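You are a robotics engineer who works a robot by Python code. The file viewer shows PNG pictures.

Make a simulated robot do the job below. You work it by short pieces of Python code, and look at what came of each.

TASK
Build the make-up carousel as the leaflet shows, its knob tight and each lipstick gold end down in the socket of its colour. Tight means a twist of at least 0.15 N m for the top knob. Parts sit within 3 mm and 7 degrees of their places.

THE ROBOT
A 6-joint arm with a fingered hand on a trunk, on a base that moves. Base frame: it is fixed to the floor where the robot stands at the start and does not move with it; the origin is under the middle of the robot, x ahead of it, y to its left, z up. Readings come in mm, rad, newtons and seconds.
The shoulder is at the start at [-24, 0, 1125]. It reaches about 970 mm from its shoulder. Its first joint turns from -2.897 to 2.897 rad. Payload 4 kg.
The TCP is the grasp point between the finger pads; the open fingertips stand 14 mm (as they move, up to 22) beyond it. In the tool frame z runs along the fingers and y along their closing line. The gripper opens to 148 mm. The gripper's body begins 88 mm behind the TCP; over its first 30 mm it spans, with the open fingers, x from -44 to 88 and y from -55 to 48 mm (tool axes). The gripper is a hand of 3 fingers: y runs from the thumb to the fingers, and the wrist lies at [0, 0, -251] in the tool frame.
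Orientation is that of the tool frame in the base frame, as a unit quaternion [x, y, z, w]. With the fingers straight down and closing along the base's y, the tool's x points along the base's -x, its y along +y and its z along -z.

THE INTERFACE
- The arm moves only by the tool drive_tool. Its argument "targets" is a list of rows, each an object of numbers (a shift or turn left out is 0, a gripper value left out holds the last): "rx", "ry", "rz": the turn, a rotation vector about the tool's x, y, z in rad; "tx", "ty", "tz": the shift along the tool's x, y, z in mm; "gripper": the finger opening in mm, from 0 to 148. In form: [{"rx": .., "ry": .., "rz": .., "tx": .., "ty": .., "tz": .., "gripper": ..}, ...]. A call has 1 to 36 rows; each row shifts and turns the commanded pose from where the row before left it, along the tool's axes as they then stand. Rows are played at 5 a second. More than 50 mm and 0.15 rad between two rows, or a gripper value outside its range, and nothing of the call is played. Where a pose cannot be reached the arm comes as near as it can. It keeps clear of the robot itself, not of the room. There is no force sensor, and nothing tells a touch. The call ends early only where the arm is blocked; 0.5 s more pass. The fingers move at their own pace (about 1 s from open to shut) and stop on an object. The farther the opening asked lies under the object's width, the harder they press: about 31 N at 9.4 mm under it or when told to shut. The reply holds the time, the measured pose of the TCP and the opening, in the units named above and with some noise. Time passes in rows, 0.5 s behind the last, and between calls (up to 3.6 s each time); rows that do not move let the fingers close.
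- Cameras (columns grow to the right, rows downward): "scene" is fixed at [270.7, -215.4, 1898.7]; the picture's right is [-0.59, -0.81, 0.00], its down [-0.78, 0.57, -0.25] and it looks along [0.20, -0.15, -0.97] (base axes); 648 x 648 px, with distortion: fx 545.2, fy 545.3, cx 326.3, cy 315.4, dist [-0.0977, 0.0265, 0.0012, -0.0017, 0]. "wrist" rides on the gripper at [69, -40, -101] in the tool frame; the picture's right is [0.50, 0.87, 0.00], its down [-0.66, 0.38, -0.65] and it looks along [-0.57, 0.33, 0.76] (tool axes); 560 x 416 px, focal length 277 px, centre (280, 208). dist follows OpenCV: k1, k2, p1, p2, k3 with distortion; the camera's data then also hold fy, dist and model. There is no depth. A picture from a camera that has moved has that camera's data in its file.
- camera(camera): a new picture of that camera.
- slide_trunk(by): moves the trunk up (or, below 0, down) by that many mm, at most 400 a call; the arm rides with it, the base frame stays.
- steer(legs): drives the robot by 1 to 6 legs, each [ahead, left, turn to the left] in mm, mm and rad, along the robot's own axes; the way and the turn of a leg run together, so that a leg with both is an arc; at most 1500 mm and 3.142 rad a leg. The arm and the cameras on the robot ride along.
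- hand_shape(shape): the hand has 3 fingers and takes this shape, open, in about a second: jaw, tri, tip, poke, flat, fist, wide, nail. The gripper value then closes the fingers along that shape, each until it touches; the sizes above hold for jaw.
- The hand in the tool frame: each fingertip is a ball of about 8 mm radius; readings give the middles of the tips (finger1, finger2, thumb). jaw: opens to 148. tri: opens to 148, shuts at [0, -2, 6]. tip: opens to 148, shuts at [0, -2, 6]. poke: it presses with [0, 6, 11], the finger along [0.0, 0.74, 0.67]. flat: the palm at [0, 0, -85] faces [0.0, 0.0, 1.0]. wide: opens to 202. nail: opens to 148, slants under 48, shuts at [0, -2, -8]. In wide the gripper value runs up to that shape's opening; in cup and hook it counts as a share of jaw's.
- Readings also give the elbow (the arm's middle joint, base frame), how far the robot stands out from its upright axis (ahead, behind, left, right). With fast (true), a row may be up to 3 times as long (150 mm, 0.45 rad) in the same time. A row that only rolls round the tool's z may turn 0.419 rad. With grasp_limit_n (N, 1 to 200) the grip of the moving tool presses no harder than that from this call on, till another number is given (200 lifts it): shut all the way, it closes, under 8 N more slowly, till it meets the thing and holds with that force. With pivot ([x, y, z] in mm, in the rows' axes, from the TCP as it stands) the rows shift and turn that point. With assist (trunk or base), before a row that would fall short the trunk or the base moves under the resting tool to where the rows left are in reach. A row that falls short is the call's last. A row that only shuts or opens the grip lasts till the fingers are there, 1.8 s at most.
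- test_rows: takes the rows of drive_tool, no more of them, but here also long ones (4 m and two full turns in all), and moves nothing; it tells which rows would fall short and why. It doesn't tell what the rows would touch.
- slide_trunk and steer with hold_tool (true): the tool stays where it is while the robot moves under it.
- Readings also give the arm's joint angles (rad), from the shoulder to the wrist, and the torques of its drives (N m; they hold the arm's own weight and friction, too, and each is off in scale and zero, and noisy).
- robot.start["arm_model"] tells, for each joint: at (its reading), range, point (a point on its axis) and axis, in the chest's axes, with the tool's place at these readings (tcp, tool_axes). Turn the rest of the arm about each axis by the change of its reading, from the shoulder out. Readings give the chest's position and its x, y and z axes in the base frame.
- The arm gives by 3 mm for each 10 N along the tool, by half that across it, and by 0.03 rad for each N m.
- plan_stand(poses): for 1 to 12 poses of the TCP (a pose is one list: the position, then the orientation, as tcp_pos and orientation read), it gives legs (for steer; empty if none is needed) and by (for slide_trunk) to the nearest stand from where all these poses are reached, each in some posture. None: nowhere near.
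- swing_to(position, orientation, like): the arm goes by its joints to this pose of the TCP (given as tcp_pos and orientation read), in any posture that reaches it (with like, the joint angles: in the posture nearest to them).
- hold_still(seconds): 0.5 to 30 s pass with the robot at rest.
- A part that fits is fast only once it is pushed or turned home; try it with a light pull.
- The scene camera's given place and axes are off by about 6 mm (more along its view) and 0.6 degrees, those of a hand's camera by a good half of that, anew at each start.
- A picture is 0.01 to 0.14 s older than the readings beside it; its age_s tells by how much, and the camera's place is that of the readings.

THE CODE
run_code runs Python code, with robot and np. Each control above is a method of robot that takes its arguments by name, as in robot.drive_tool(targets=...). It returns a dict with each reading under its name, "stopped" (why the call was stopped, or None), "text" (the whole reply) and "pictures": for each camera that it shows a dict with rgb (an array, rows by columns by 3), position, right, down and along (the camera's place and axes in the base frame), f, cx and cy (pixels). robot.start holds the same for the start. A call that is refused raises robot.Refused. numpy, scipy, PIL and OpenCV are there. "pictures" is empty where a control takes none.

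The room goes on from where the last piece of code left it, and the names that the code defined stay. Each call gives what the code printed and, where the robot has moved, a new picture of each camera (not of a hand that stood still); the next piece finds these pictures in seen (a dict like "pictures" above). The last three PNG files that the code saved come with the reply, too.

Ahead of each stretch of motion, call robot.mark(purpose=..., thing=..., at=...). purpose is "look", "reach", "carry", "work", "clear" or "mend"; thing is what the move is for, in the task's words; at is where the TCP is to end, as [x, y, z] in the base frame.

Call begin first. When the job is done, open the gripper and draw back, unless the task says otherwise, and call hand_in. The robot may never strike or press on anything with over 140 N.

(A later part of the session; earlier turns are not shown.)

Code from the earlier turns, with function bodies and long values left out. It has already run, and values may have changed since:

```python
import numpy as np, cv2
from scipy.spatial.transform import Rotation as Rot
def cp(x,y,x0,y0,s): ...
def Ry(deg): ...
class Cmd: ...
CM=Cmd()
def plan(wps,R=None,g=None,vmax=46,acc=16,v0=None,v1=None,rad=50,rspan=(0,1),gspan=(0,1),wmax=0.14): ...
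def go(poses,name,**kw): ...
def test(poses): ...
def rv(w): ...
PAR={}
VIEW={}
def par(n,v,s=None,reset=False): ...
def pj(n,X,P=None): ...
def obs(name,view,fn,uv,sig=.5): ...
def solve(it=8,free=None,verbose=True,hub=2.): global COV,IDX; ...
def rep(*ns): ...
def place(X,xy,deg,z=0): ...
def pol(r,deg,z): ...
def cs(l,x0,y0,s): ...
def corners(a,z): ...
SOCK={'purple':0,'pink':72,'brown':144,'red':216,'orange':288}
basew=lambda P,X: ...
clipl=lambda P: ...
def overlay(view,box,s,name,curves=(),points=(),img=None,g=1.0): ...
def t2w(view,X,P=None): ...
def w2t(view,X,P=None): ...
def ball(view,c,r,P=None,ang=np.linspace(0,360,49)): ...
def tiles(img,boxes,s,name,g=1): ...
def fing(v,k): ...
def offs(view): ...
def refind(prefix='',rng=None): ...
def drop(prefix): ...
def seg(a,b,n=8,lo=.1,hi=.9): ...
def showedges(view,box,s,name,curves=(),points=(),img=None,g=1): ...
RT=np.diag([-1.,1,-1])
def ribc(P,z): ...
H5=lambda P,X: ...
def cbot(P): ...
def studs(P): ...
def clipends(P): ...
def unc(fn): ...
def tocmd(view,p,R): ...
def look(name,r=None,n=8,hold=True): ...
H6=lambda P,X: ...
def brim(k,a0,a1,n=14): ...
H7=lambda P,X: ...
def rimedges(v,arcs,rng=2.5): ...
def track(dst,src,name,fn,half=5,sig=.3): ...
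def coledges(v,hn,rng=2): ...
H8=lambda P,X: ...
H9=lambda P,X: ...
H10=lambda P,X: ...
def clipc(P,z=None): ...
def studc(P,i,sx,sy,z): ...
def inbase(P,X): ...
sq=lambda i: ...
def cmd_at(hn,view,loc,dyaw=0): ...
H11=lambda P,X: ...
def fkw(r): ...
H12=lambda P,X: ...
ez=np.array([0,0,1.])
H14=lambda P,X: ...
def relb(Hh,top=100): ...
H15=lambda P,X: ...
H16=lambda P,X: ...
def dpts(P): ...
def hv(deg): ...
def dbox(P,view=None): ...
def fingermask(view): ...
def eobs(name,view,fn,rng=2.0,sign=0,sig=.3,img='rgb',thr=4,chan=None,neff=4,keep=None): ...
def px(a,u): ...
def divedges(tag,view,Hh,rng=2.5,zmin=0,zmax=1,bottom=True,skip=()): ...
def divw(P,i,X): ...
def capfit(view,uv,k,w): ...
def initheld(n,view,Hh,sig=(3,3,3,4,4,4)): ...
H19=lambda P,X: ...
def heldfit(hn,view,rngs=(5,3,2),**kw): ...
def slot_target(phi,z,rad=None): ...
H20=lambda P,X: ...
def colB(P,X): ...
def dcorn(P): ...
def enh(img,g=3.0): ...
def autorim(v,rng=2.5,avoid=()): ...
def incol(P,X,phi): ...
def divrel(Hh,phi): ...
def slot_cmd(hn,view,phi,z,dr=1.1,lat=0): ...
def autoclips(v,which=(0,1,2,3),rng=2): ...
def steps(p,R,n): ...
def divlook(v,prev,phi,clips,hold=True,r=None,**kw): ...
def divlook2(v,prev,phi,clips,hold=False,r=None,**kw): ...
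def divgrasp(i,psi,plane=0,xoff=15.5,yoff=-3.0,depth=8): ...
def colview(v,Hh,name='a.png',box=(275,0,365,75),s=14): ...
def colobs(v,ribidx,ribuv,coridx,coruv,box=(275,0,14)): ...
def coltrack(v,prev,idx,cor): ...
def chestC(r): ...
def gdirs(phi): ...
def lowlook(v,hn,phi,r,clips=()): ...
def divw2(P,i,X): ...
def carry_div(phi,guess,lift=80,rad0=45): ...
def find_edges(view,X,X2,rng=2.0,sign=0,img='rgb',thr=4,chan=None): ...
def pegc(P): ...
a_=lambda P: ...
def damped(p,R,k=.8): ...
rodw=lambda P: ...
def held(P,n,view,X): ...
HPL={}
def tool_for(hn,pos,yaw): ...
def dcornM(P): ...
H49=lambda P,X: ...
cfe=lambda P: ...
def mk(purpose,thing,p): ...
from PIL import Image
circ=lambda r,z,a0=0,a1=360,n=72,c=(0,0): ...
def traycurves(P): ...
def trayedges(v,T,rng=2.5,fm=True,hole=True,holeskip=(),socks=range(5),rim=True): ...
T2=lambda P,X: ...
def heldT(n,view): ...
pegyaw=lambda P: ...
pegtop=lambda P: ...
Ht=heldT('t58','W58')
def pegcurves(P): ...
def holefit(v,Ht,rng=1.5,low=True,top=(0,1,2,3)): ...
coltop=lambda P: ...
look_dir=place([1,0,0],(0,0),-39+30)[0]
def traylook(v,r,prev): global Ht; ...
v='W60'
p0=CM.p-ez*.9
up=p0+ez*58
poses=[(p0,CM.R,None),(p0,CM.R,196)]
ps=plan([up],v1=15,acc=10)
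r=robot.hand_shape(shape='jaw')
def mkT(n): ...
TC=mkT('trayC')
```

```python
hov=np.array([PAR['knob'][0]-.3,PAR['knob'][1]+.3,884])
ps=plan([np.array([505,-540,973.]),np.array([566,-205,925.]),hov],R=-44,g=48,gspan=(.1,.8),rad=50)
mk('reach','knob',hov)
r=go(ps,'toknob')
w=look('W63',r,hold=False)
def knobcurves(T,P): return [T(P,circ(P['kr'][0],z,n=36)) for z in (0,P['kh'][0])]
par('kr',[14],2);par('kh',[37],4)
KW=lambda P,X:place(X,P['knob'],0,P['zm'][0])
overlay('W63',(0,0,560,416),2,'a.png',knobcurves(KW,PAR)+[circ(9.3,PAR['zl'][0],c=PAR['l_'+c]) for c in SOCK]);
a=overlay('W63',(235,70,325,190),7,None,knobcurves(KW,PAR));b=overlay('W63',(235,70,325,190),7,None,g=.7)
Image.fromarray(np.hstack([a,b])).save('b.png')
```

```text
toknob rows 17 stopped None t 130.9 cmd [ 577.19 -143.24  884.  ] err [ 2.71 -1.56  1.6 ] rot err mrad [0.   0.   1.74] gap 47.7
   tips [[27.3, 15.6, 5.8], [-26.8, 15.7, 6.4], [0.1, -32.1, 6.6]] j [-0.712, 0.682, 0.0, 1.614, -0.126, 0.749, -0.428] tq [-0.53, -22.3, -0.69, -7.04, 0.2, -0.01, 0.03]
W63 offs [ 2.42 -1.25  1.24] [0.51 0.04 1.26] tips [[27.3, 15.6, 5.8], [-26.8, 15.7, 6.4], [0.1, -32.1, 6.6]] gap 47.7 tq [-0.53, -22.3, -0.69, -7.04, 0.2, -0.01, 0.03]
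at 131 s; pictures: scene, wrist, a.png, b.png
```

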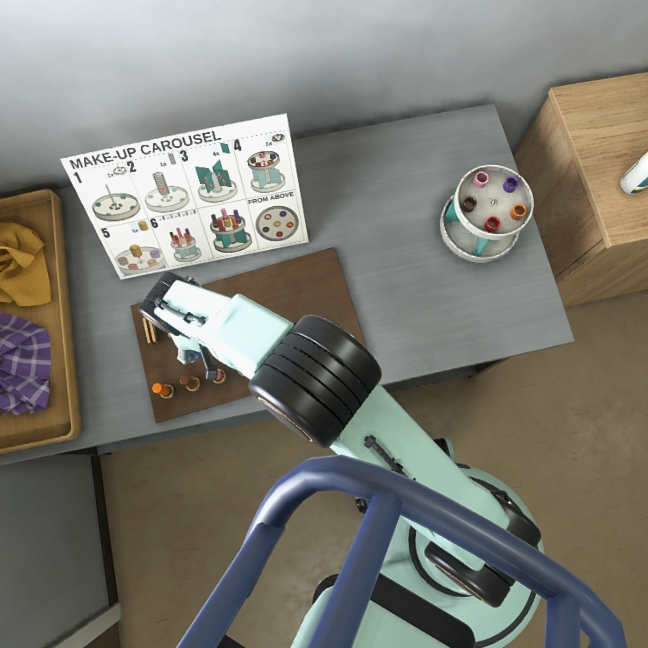

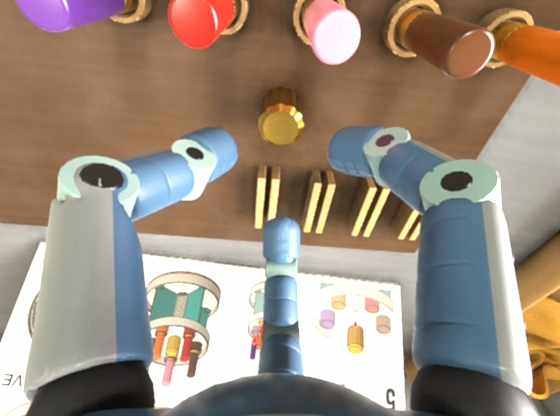

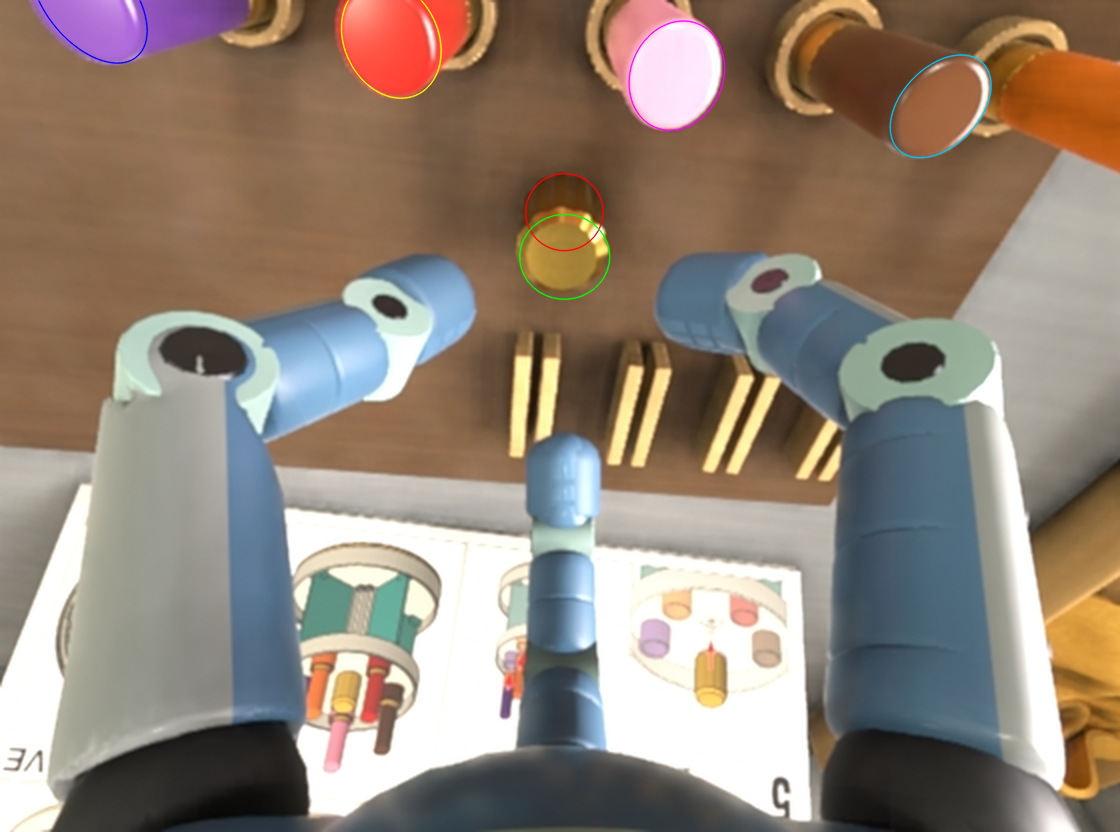

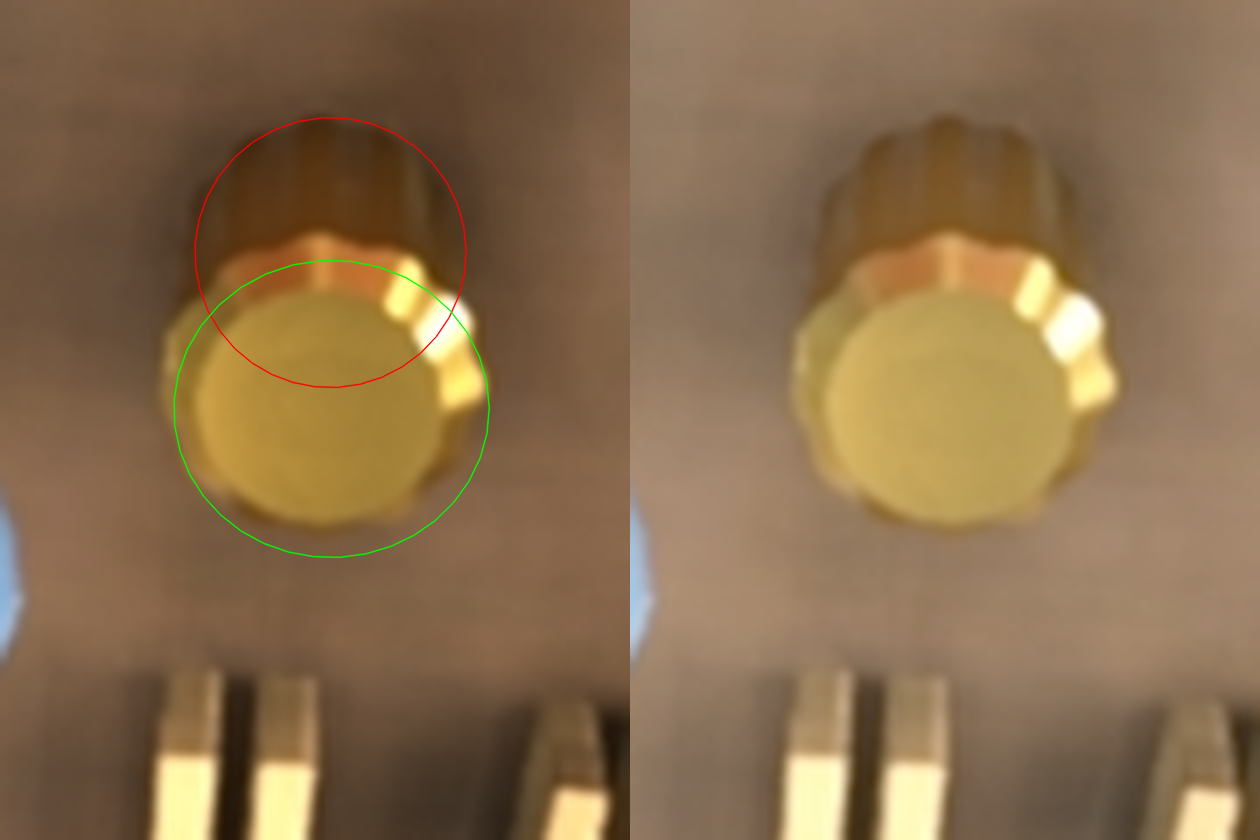

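```python
par('krt',[11],2);par('khs',[31],4);par('kyaw',[166],10);par('lr',[9.3],1)
drop('W63 ')
for a0 in range(0,360,90):
    pass
obs('W63 ktop','W63',lambda P:KW(P,[[0,0,P['kh'][0]]]),[cp(320,407,235,70,7)],.4)
ridge=lambda P,ks,z:pol(P['kr'][0],P['kyaw'][0]+30*np.array(ks),z)
print(pj('W63',KW(PAR,ridge(PAR,[-3,-1,0,1,3],31))))
obs('W63 ksh','W63',lambda P:KW(P,ridge(P,[-3,-1,0,1,3],P['khs'][0])),cs([(487,383),(410,257),(320,233),(234,258),(161,378)],235,70,7),.5)
obs('W63 kbo','W63',lambda P:KW(P,ridge(P,[-1,0,1],0)),cs([(392,128),(320,113),(248,131)],235,70,7),.5)
solve(verbose=False)
for a0 in range(0,360,90):
    eobs(f'W63 kt{a0}','W63',lambda P,a0=a0:KW(P,circ(P['krt'][0],P['kh'][0],a0,a0+90,6)),1.5,0,.3,neff=1.5,thr=3)
def lipedges(v,c,rng=3,keep=None,arcs=range(0,360,90)):
    for a0 in arcs:
        eobs(f'{v} lp{c}{a0}',v,lambda P,a0=a0:circ(P['lr'][0],P['zl'][0],a0,a0+90,6,P['l_'+c]),rng,0,.4,neff=1.5,thr=6,keep=keep)
for c in ('purple','red','pink','brown'): lipedges('W63',c,3,arcs=(-90,0) if c!='brown' else (0,90))
solve(verbose=False)
rep('knob','kr','krt','kh','khs','kyaw','lr','zl',*['l_'+c for c in SOCK],'zm')
showedges('W63',(0,0,560,200),2.4,'a.png',knobcurves(KW,PAR)[:1],[KW(PAR,ridge(PAR,range(12),PAR['khs'][0]))])
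# finger joints in the tool frame
from scipy.optimize import least_squares
def fjoint(view,uvL,uvR,lat):
    def f(x):
        XR=place([x[0],-lat,x[1]],(0,0),30);XL=place([x[0],lat,x[1]],(0,0),-90)
        return np.r_[pj(view,t2w(view,XL))[0]-uvL,pj(view,t2w(view,XR))[0]-uvR]
    s=least_squares(f,[50,-30]);return s.x,s.fun
print('mid',fjoint('W63',cp(201,348,0,0,2),cp(912,360,0,0,2),12.1));print('dist',fjoint('W63',cp(389,306,0,0,2),cp(770,280,0,0,2),8.9))
print('mid22',fjoint('W54',cp(275,363,0,0,2),cp(838,375,0,0,2),12.1));print('dist22',fjoint('W54',cp(446,329,0,0,2),cp(705,305,0,0,2),8.9))
```

```text
[[303.75 125.09]
 [293.55 106.1 ]
 [282.12 102.92]
 [270.6  105.9 ]
 [259.9  124.72]]
knob [ 577.12 -143.72  822.94] +- [0.33 0.23 0.6 ]
kr [14.43] +- [0.17]
krt [11.1] +- [0.09]
kh [35.8] +- [0.57]
khs [31.7] +- [0.59]
kyaw [166.55] +- [0.53]
lr [9.37] +- [0.1]
zl [859.93] +- [0.39]
l_purple [ 492.18 -213.23] +- [0.25 0.22]
l_pink [ 529.09 -109.85] +- [0.29 0.25]
l_brown [547.23 -58.61] +- [0.33 0.35]
l_red [ 510.63 -161.44] +- [0.27 0.23]
l_orange [565.96  -6.38] +- [0.44 0.36]
zm [786.74] +- [0.23]
mid (array([ 57.61, -43.85]), array([ 4.89,  1.73,  4.85, -1.76]))
dist (array([ 44.48, -11.28]), array([-7.42, -7.16, -7.42,  7.2 ]))
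mid22 (array([ 49.64, -41.53]), array([ 4.65,  1.99,  4.62, -2.02]))
dist22 (array([ 33.14, -10.03]), array([-5.59, -6.45, -5.6 ,  6.47]))
at 131 s; pictures: a.png
```

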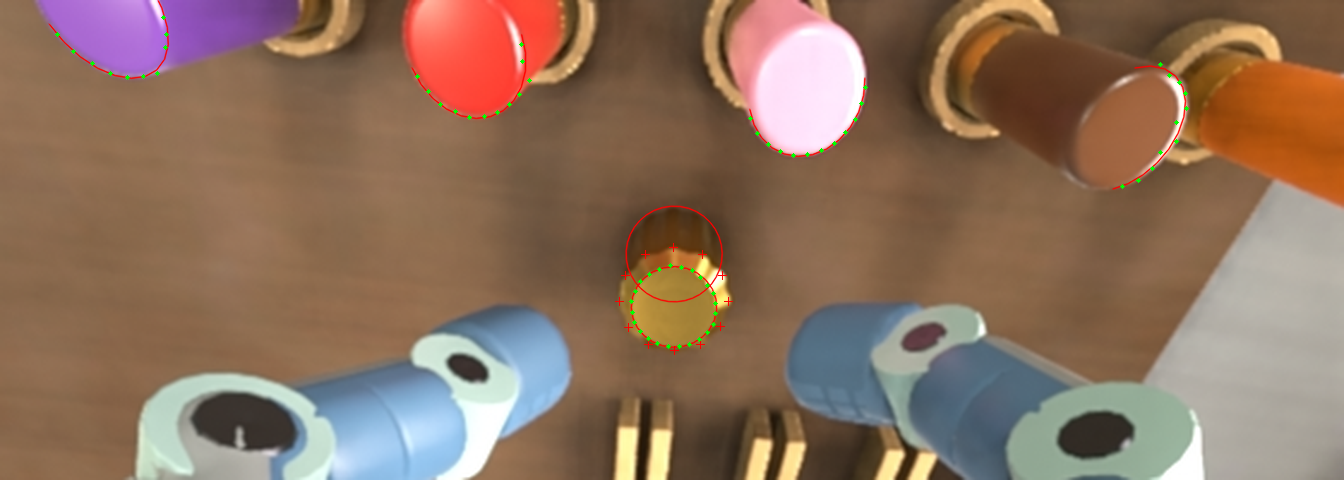

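```python
p,R=tocmd('W63',np.array([*PAR['knob'][:2],816.5]),Ry(-44));p[:2]=CM.p[:2]+(p-CM.p)[:2]*.75;print(p-CM.p)
mk('reach','knob',p)
r=go(plan([np.r_[p[:2],870],p],R=R,vmax=17,acc=5,rad=8),'knobdown')
w=look('W64',r,hold=False)
print(w2t('W64',KW(PAR,[[0,0,0],[0,0,PAR['kh'][0]]])))
a=overlay('W64',(220,110,340,260),5,None,knobcurves(KW,PAR)[:1]+[KW(PAR,circ(PAR['krt'][0],PAR['kh'][0]))],[KW(PAR,ridge(PAR,range(12),PAR['khs'][0]))]);b=overlay('W64',(220,110,340,260),5,None,g=.7)
Image.fromarray(np.hstack([a,b])).save('b.png')
```

```text
[ -1.91   0.1  -68.46]
knobdown rows 7 stopped None t 132.7 cmd [ 575.27 -143.14  815.54] err [ 1.63 -0.66  0.46] rot err mrad [3.51 0.59 2.11] gap 47.7
   tips [[27.3, 15.6, 5.8], [-26.8, 15.7, 6.4], [0.1, -32.1, 6.6]] j [-0.702, 0.808, 0.0, 1.611, -0.143, 0.625, -0.414] tq [-1.12, -22.38, -1.0, -6.84, 0.13, 0.17, 0.11]
W64 offs [ 2.44 -0.99  1.13] [ 3.36 -0.5   1.79] tips [[27.3, 15.6, 5.8], [-26.8, 15.7, 6.4], [0.1, -32.1, 6.6]] gap 47.7 tq [-1.12, -22.38, -1.0, -6.84, 0.13, 0.17, 0.11]
[[ 0.66 -0.16 29.94]
 [ 0.72 -0.1  -5.87]]
at 133 s; pictures: scene, wrist, b.png
```

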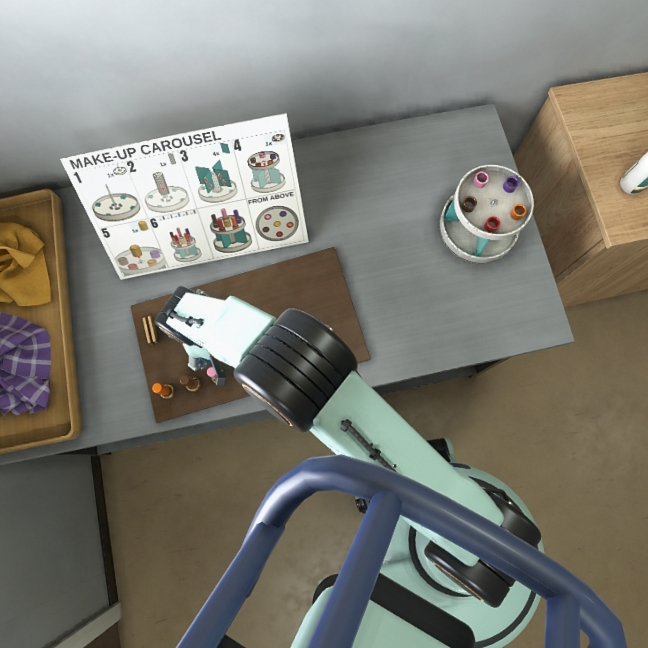

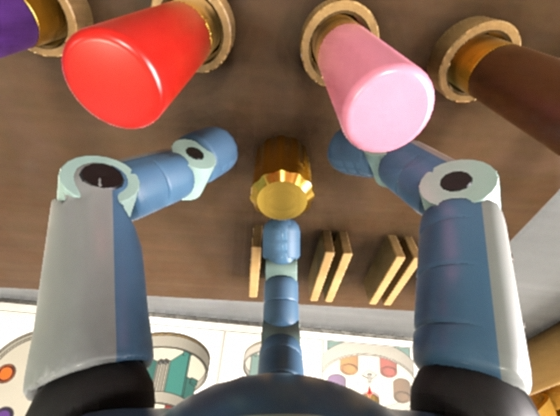

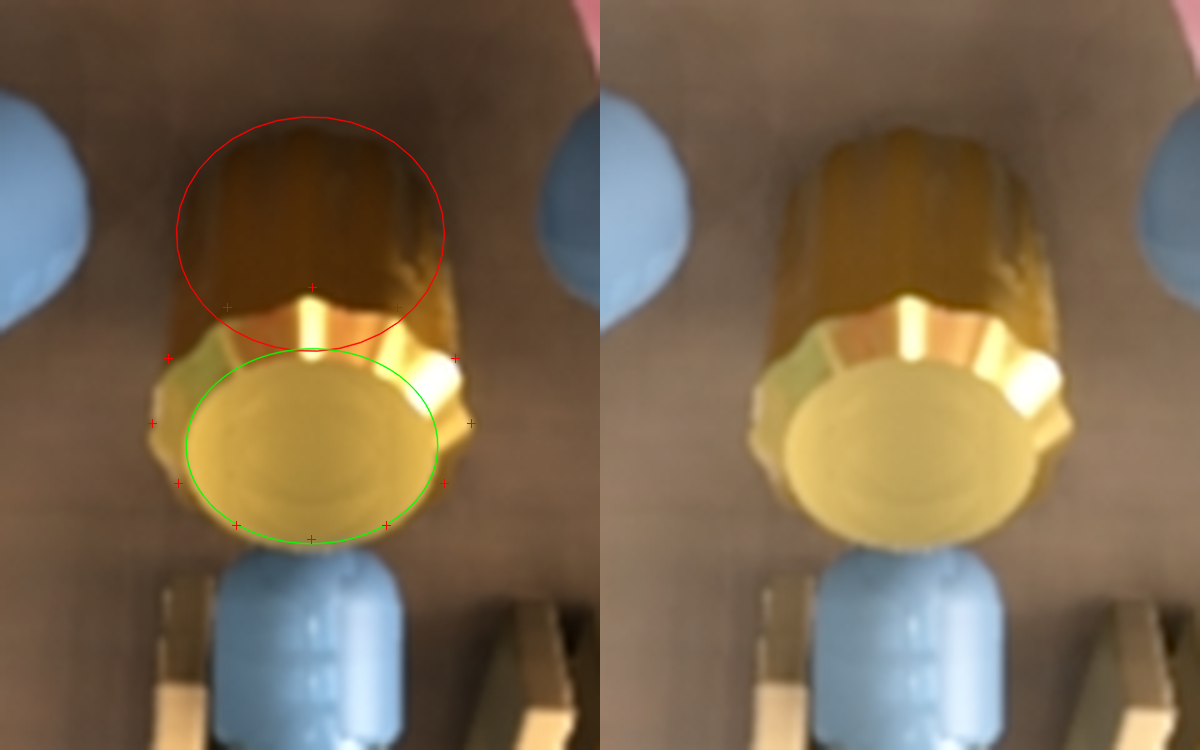

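```python
def knobedges(v,T,rng=2,bottom=True):
    drop(v+' kt')
    for a0 in range(0,360,90):
        eobs(f'{v} kt{a0}',v,lambda P,a0=a0:T(P,circ(P['krt'][0],P['kh'][0],a0,a0+90,6)),rng,0,.3,neff=1.5,thr=3)
obs('W64 ksh','W64',lambda P:KW(P,ridge(P,[-3,-2,-1,0,1,2,3],P['khs'][0])),cs([(473,425),(458,364),(396,316),(311,294),(225,316),(163,372),(149,434)],220,110,5),.6)
obs('W64 kbo','W64',lambda P:KW(P,ridge(P,[-1,0,1],0)),cs([(376,140),(307,126),(238,143)],220,110,5),.6)
obs('W64 ktop','W64',lambda P:KW(P,[[0,0,P['kh'][0]]]),[cp(311,457,220,110,5)],.8)
solve(verbose=False);knobedges('W64',KW,1.5);drop('W64 ktop')
for c in ('red','pink'): lipedges('W64',c,4,arcs=(-90,0))
solve(verbose=False);rep('knob','kr','krt','kh','khs','kyaw','lr','zl','zm','vt_W64')
print(w2t('W64',KW(PAR,[[0,0,0],[0,0,PAR['kh'][0]]])))
showedges('W64',(40,0,460,240),3,'a.png',knobcurves(KW,PAR)[:1],[KW(PAR,ridge(PAR,range(12),PAR['khs'][0]))])
mk('reach','knob',CM.p)
r=go([(CM.p,CM.R,0),(CM.p,CM.R,None),(CM.p,CM.R,None)],'knobgrip',grasp_limit_n=20)
w=look('W65',r,hold=False)
a=overlay('W65',(220,110,340,260),5,None,knobcurves(KW,PAR)[:1]+[KW(PAR,circ(PAR['krt'][0],PAR['kh'][0]))],[KW(PAR,ridge(PAR,range(12),PAR['khs'][0]))]);b=overlay('W65',(220,110,340,260),5,None,g=.7)
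Image.fromarray(np.hstack([a,b])).save('b.png')
```

```text
knob [ 577.33 -143.69  822.8 ] +- [0.27 0.2  0.59]
kr [14.5] +- [0.1]
krt [11.15] +- [0.06]
kh [35.69] +- [0.29]
khs [31.77] +- [0.3]
kyaw [167.12] +- [0.34]
lr [9.46] +- [0.07]
zl [859.75] +- [0.36]
zm [786.8] +- [0.23]
vt_W64 [-0.1   0.22 -0.51] +- [0.22 0.2  0.24]
[[ 0.3  -0.07 29.37]
 [ 0.38 -0.03 -6.33]]
knobgrip rows 3 stopped None t 134.4 cmd [ 575.27 -143.14  815.54] err [ 1.43 -0.76  0.46] rot err mrad [3.51 0.59 2.11] gap 24.0
   tips [[15.9, 8.3, 6.3], [-16.9, 10.5, 5.1], [-0.1, -18.2, 5.0]] j [-0.702, 0.808, 0.0, 1.611, -0.143, 0.625, -0.414] tq [-1.26, -22.76, -0.75, -6.52, 0.12, 0.08, 0.06]
W65 offs [ 2.23 -1.04  1.13] [ 3.29 -0.41  1.86] tips [[15.9, 8.3, 6.3], [-16.9, 10.5, 5.1], [-0.1, -18.2, 5.0]] gap 24.0 tq [-1.26, -22.76, -0.75, -6.52, 0.12, 0.08, 0.06]
at 134 s; pictures: scene, wrist, a.png, b.png
```

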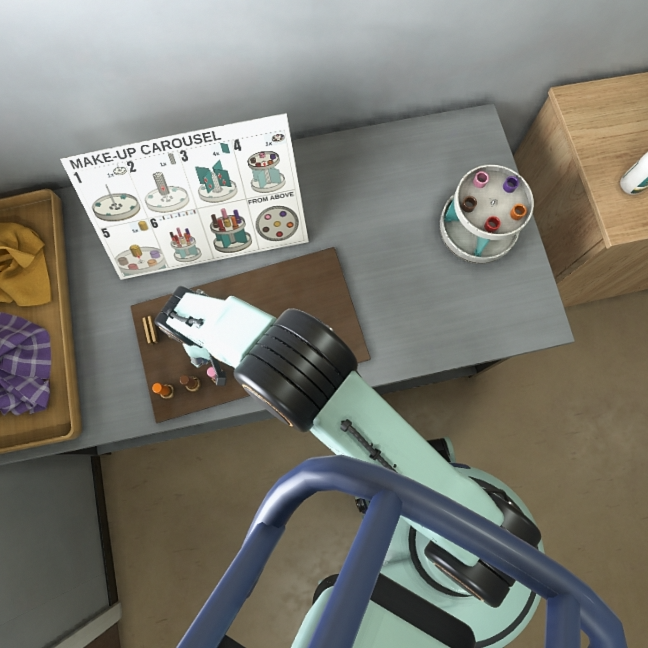

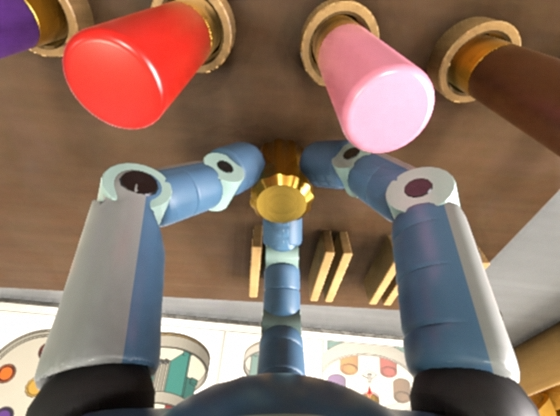

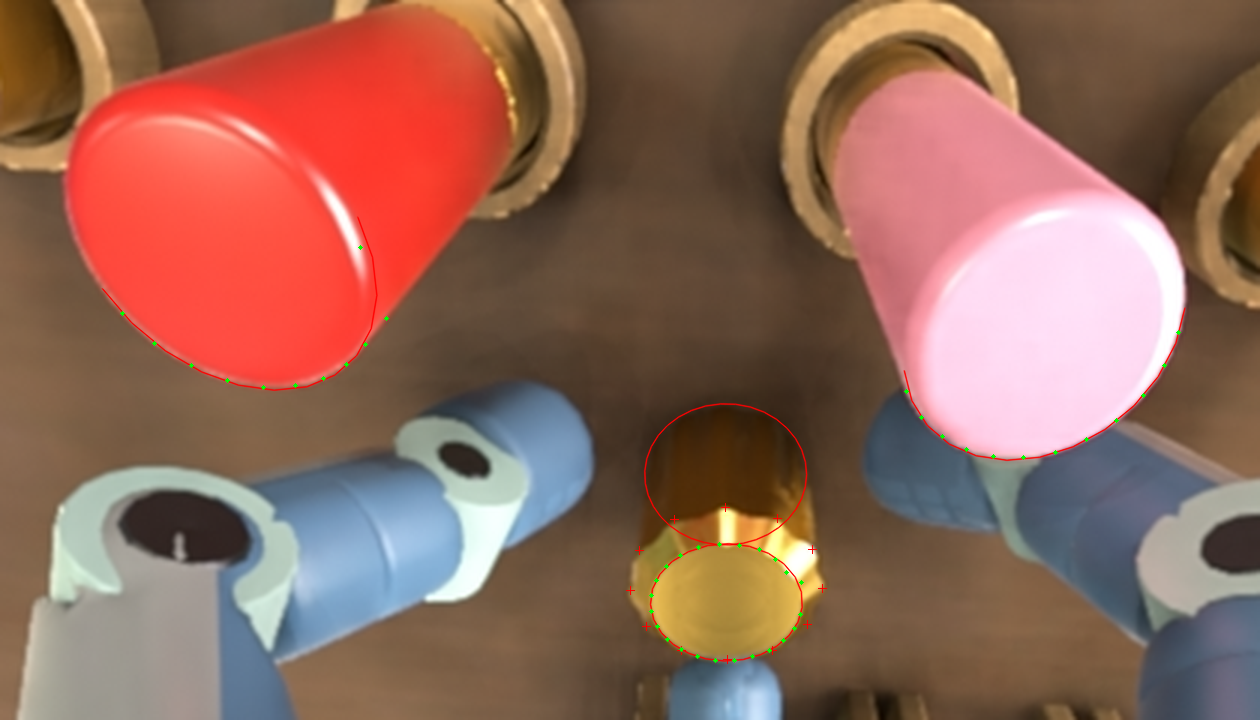

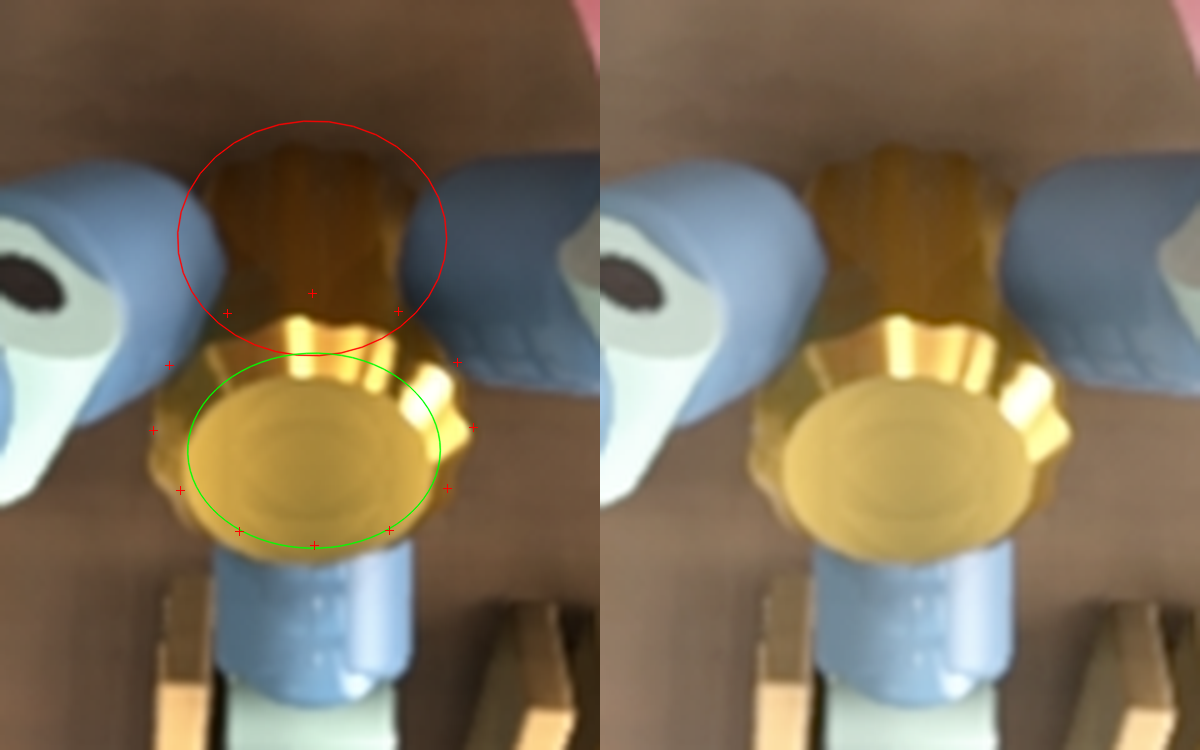

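```python
print([(j['range']) for j in robot.start['arm_model']['joints']] if 'joints' in robot.start['arm_model'] else robot.start['arm_model'])
KW0=lambda P,X:place(X,P['knob'],P['kyaw'][0]-6,P['zm'][0])
initheld('k65','W65',KW0,(3,3,1,2,2,10));HPL['k65']=0
Hk=heldT('k65','W65')
rdg=lambda P,ks,z:pol(P['kr'][0],30*np.array(ks),z)
obs('W65 ksh','W65',lambda P:Hk(P,rdg(P,[-3,-2,-1,0,1,3],P['khs'][0])),cs([(472,434),(448,372),(384,331),(298,314),(213,338),(149,460)],220,110,5),.6)
obs('W65 kbo','W65',lambda P:Hk(P,rdg(P,[-1,0,1],0)),cs([(365,151),(291,143),(226,166)],220,110,5),.6)
solve(free=['k65'],verbose=False);knobedges('W65',Hk,1.5);solve(free=['k65'],verbose=False);rep('k65')
showedges('W65',(220,110,340,260),6,'a.png',[],[Hk(PAR,rdg(PAR,range(12),PAR['khs'][0])),Hk(PAR,rdg(PAR,range(-2,3),0))])
# rod against the seated tray
solve(verbose=False)
overlay('W62',(260,105,300,145),20,'b.png',pegcurves(PAR)+[TC(PAR,corners(PAR['th'][0],PAR['tzf'][0])[[0,1,2,3,0]])],[rodw(PAR)[1:]],g=1.3);rep('trayC')
```

```text
{'at': [0.82327, 0.22846, 0.0, 1.96856, 0.12863, 0.85818, -2.474], 'range': [[-2.86234, 2.86234], [-1.46608, 2.05949], [0.0, 0.0], [0.03491, 2.56563], [-2.86234, 2.86234], [-2.00713, 2.00713], [-3.00197, 3.00197]], 'point': [[30.0, 0.0, -167.5], [30.0, 0.0, 0.0], [47.3, -18.7, 109.4], [112.8, -89.4, 356.1], [188.9, -171.4, 322.0], [318.3, -311.1, 184.3], [327.6, -311.1, 114.9]], 'axis': [[0.0, 0.0, -1.0], [0.7334, 0.6798, 0.0], [0.0, 0.0, 0.0], [0.7334, 0.6798, 0.0], [0.5508, -0.5942, -0.5861], [0.7785, 0.619, 0.1039], [0.1323, 0.0, -0.9912]], 'slides': [False, False, False, False, False, False, False], 'tcp': [351.5, -311.1, -64.2], 'tool_axes': [[-0.9912, 0.0001, -0.1323], [0.0001, 1.0, 0.0], [0.1323, 0.0, -0.9912]]}
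k65 [ -1.54   0.46  28.91  -0.92  -0.51 145.23] +- [0.3  0.25 0.36 0.45 0.47 0.56]
trayC [ 467.43 -756.8   -45.88  898.98   -0.22    0.03] +- [0.44 0.41 0.22 0.45 0.13 0.13]
at 134 s; pictures: a.png, b.png
```

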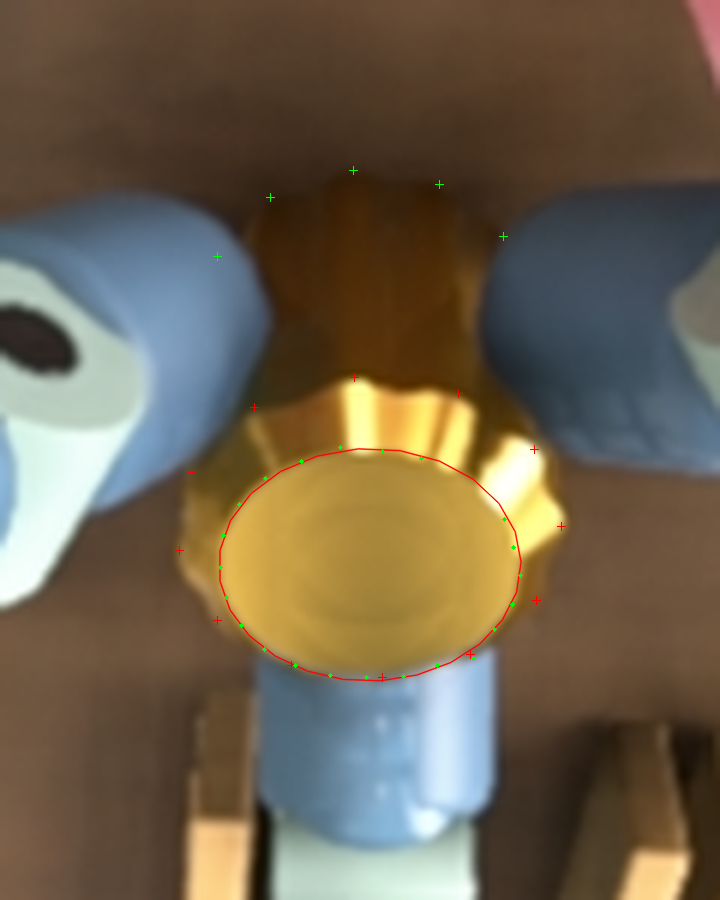

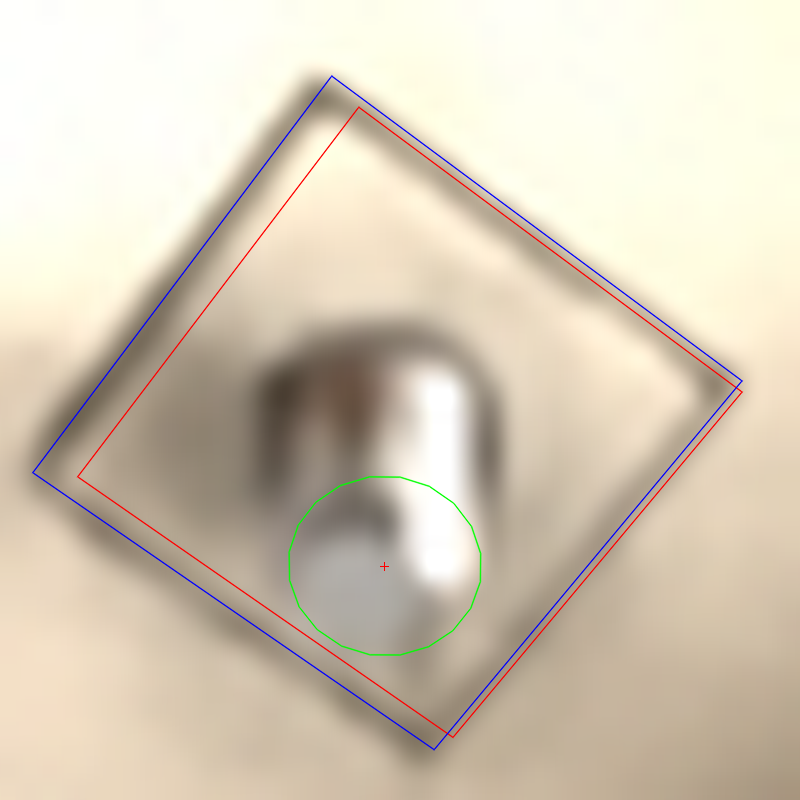

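```python
obs('W62 rod','W62',lambda P:rodw(P)[1:],[cp(366,583,260,105,20)],.3)
obs('W62 gap','W62',lambda P:TC(P,corners(P['th'][0]-.3,P['tzf'][0])),cs([(322,92),(722,385),(425,745),(45,462)],260,105,20),.4)
solve(verbose=False);rep('trayC');print(rodw(PAR)[1],*unc(lambda P:rodw(P)[1]-TC(P,[[0,0,0]])[0]))
def psi_of(R):
    x=R.apply([1,0,0]);return np.degrees(np.arctan2(-x[1],-x[0]))
def tool_psi(hn,pos,psi,tilt=1.):
    h=PAR[hn];ax=rv(np.radians(h[3:]))@RT@[0,0,1.]   # part's up axis in the tool frame
    R0=Ry(psi);u=R0.apply(ax);w_=np.cross(u,[0,0,1.]);R=Rot.from_rotvec(w_*tilt)*R0
    return np.array(pos)-R.apply(h[:3]),R
rod=rodw(PAR)[1]
p,R=tocmd('W61',*tool_psi('k65',rod+ez*8,28,.5));print(p,psi_of(R))
ps=plan([CM.p+ez*95,np.array([545,-330,965.]),p+[10,70,38],p+ez*28,p],R=R,rspan=(.14,.85),rad=35,vmax=46,acc=10)
for q in ps: print(q[0],round(psi_of(q[1])))
test(ps)
```

```text
trayC [ 467.15 -756.31  -45.9   898.83   -0.21    0.03] +- [0.3  0.2  0.21 0.44 0.12 0.12]
[ 467.64 -756.66  913.36] [ 0.49 -0.35 14.53] [0.3  0.18 0.53]
[ 465.2  -756.58  949.58] 27.850401309681555
[ 575.27 -143.14  824.49] -44
[ 575.27 -143.14  843.37] -44
[ 575.27 -143.14  872.18] -44
[ 573.4  -154.67  907.94] -44
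[ 566.79 -195.48  925.8 ] -40
[ 559.75 -238.96  938.47] -35
[ 552.7  -282.44  951.14] -29
[ 545.38 -326.24  962.38] -22
[ 536.98 -370.96  967.59] -15
[ 528.19 -415.86  970.44] -7
[ 519.4  -460.75  973.28] 0
[ 510.62 -505.65  976.12] 8
[ 501.83 -550.54  978.97] 14
[ 493.04 -595.44  981.81] 20
[ 484.25 -640.33  984.65] 25
[ 475.94 -684.87  985.87] 28
[ 470.14 -721.99  982.52] 28
[ 466.52 -747.35  972.69] 28
[ 465.28 -755.97  957.5 ] 28
[ 465.2  -756.58  949.58] 28
20 every row is in reach
fingertips at the last pose, as now bent (base frame): [[448.0, -756.0, 945.0], [476.0, -740.0, 946.0], [475.0, -772.0, 946.0]]
at 134 s; pictures: scene, wrist
```

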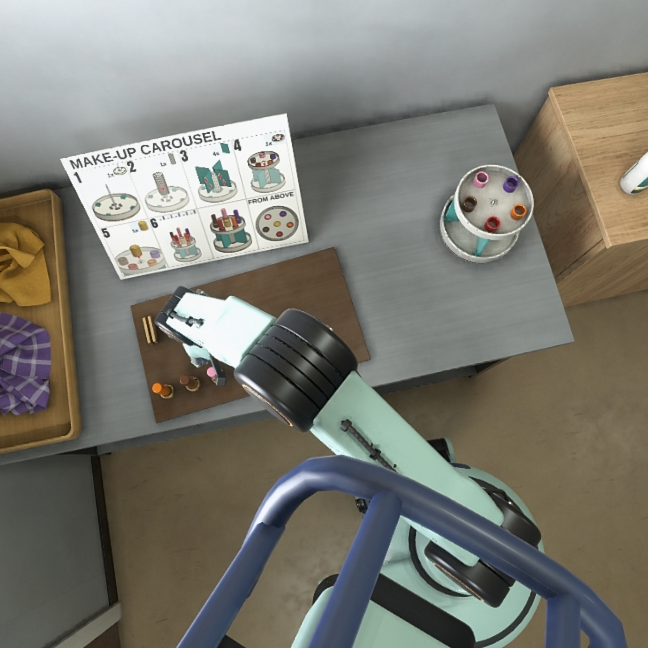

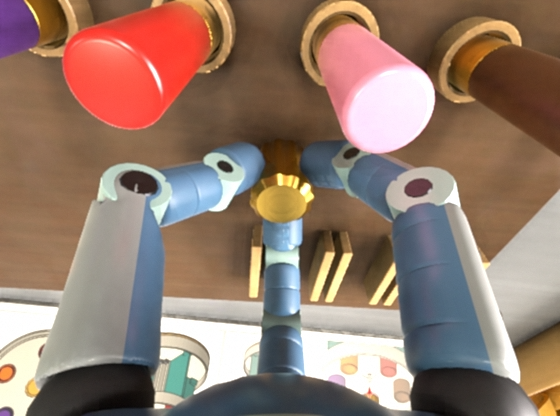

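```python
mk('carry','knob',p)
r=go(ps,'knobcarry')
w=look('W66',r,hold=False)
def trayview(v,rngs=(4,2),socks=range(5)):
    for g in rngs: trayedges(v,TC,g,fm=True,hole=False,socks=socks);solve(free=['vt_'+v,'vr_'+v],verbose=False)
trayview('W66');rep('vt_W66','vr_W66')
Hk=heldT('k65','W66')
showedges('W66',(0,0,560,416),2,'a.png',img=VIEW['W66']['p']['dark'])
a=overlay('W66',(220,110,340,260),5,None,[Hk(PAR,circ(PAR['krt'][0],PAR['kh'][0]))],[Hk(PAR,rdg(PAR,range(12),PAR['khs'][0])),Hk(PAR,rdg(PAR,range(-2,3),0))]);b=overlay('W66',(220,110,340,260),5,None,g=.8)
Image.fromarray(np.hstack([a,b])).save('b.png')
```

```text
knobcarry rows 20 stopped None t 138.8 cmd [ 465.2  -756.58  949.58] err [-0.5   0.78  1.32] rot err mrad [ 2.8   0.87 -1.45] gap 24.1
   tips [[14.4, 9.4, 5.6], [-16.9, 10.5, 5.1], [-0.1, -18.2, 5.0]] j [0.417, 0.724, 0.0, 1.26, 0.058, 1.047, -2.922] tq [1.53, -24.38, -0.75, -8.29, 0.02, -0.04, 0.09]
W66 offs [0.22 0.71 1.08] [ 3.79  1.41 -1.66] tips [[14.4, 9.4, 5.6], [-16.9, 10.5, 5.1], [-0.1, -18.2, 5.0]] gap 24.1 tq [1.53, -24.38, -0.75, -8.29, 0.02, -0.04, 0.09]
vt_W66 [ 0.45 -0.17  0.75] +- [0.06 0.06 0.08]
vr_W66 [-4.35  0.28 -1.37] +- [1.02 1.07 0.96]
at 139 s; pictures: scene, wrist, a.png, b.png
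```

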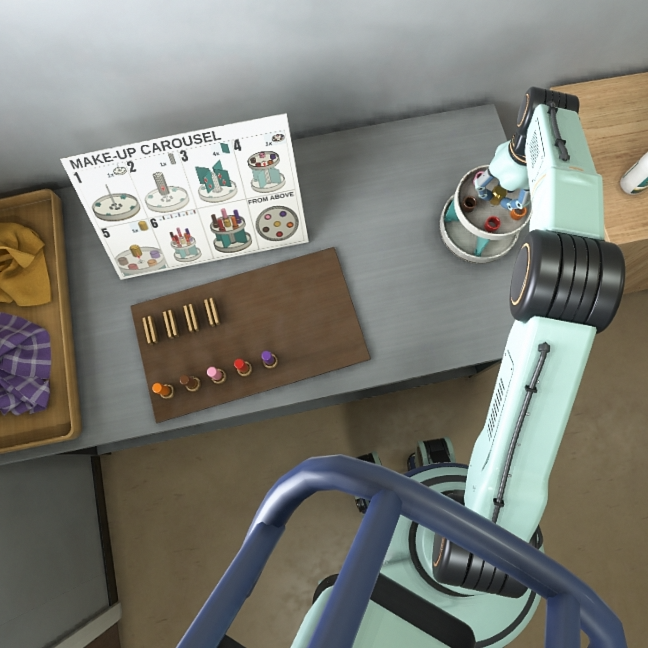

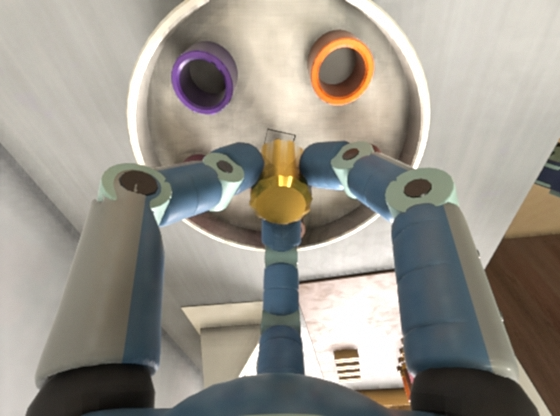

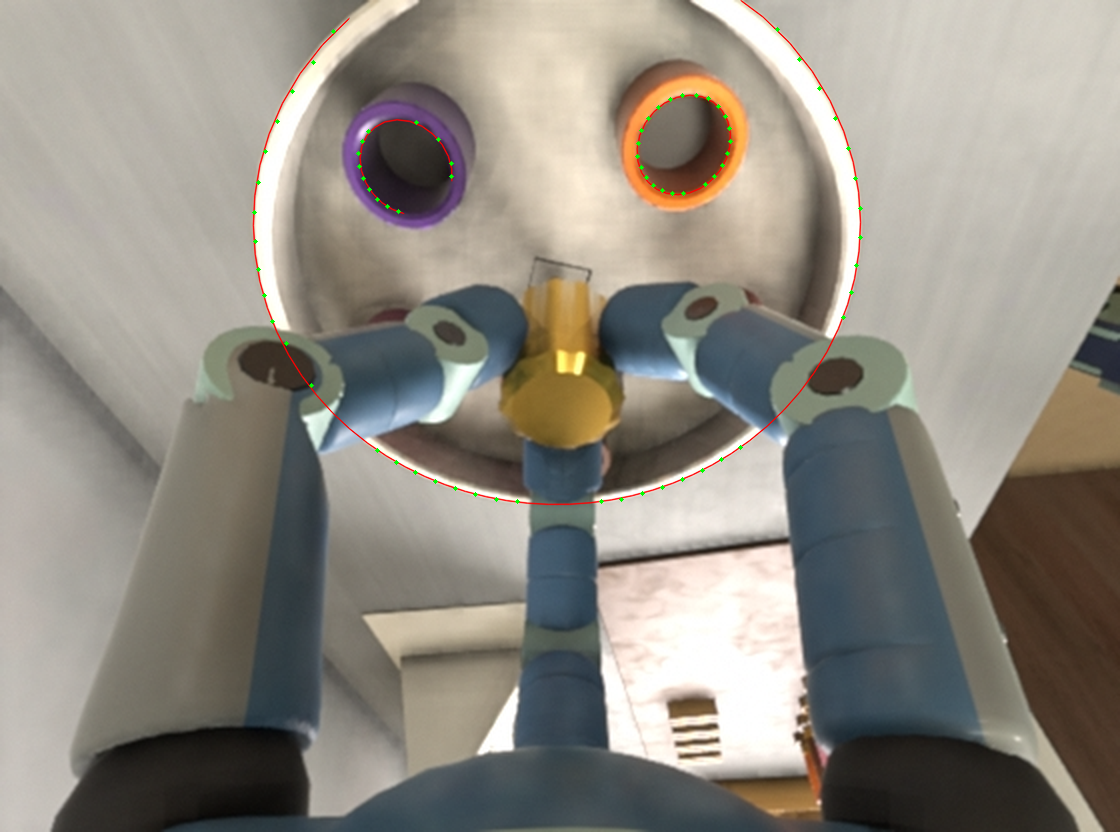

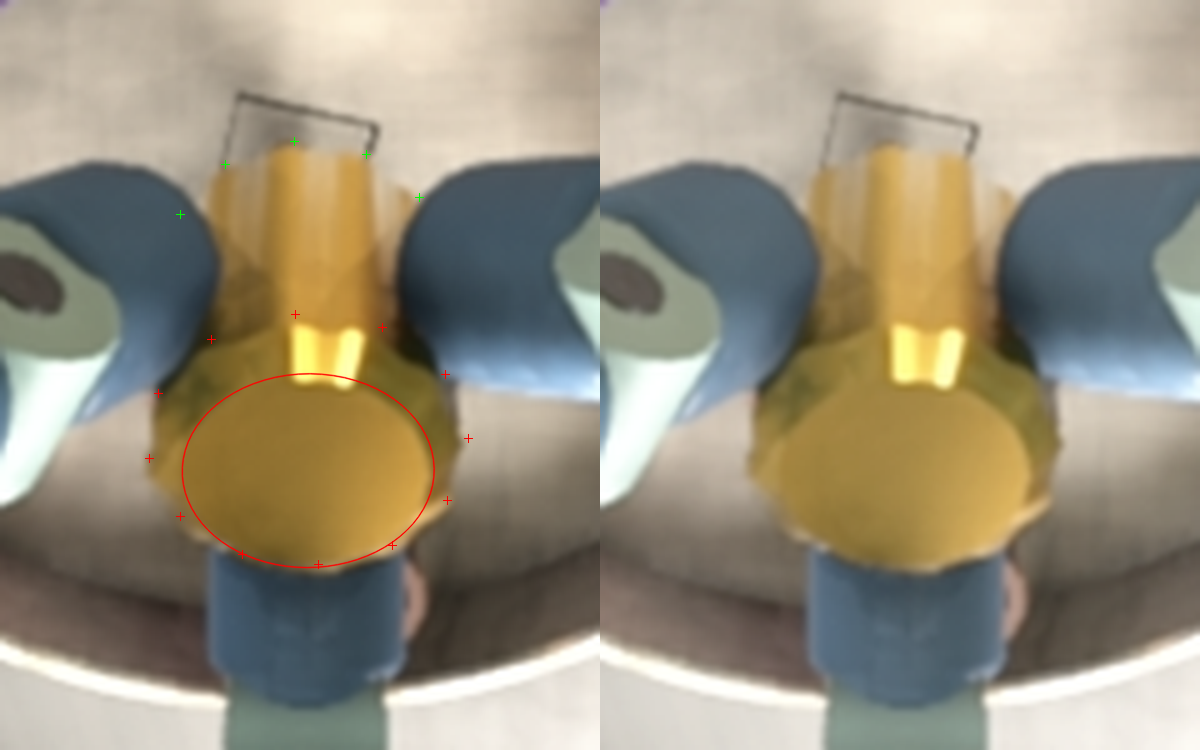

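```python
drop('W66 tro') ; 
M=fingermask('W66');M[150:240,60:185]=True;M[150:240,375:470]=True
for a0 in range(0,360,45):
    eobs(f'W66 tro{a0}','W66',lambda P,a0=a0:TC(P,circ(P['tRo'][0],P['tzr'][0],a0,a0+45,8)),2,-1,.3,neff=2,keep=lambda e,n:~px(M,e),thr=8,img='dark')
par('k66',PAR['k65'],(2,2,.5,2,2,5),True);HPL['k66']=0;Hk=heldT('k66','W66')
obs('W66 ksh','W66',lambda P:Hk(P,rdg(P,[-4,-3,-1,0,1,3],P['khs'][0])),cs([(450,503),(461,441),(372,337),(288,324),(207,349),(147,470)],220,110,5),.8)
obs('W66 kbo','W66',lambda P:Hk(P,rdg(P,[-1,0,1],0)),cs([(359,155),(287,144),(219,169)],220,110,5),.5)
solve(free=['k66'],verbose=False);knobedges('W66',Hk,1.5);solve(verbose=False);rep('k66','trayC','vt_W66','vr_W66')
print('knob bottom - rod tip',*unc(lambda P:Hk(P,[[0,0,0]])[0]-rodw(P)[1]),'axis',(Hk(PAR,[[0,0,100]])-Hk(PAR,[[0,0,0]]))[0])
showedges('W66',(240,122,325,232),10,'a.png',[TC(PAR,corners(PAR['th'][0]-.3,PAR['tzf'][0])[[0,1,2,3,0]])],[Hk(PAR,rdg(PAR,range(12),PAR['khs'][0])),Hk(PAR,rdg(PAR,range(-2,3),0))])
```

```text
k66 [-115.58   78.13   52.2    13.21  106.08   53.16] +- [1.17 1.08 0.47 1.57 1.28 2.64]
trayC [ 470.26 -756.65  -46.7   895.01   -0.92   -0.17] +- [0.24 0.18 0.2  0.37 0.09 0.09]
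vt_W66 [ 3.76  0.89 -6.89] +- [0.21 0.23 0.26]
vr_W66 [-18.2    7.86  -4.45] +- [1.17 1.19 1.11]
knob bottom - rod tip [ 67.6  123.03 -39.66] [1.06 1.23 0.67] axis [ 97.61  -4.9  -21.17]
at 139 s; pictures: a.png
```

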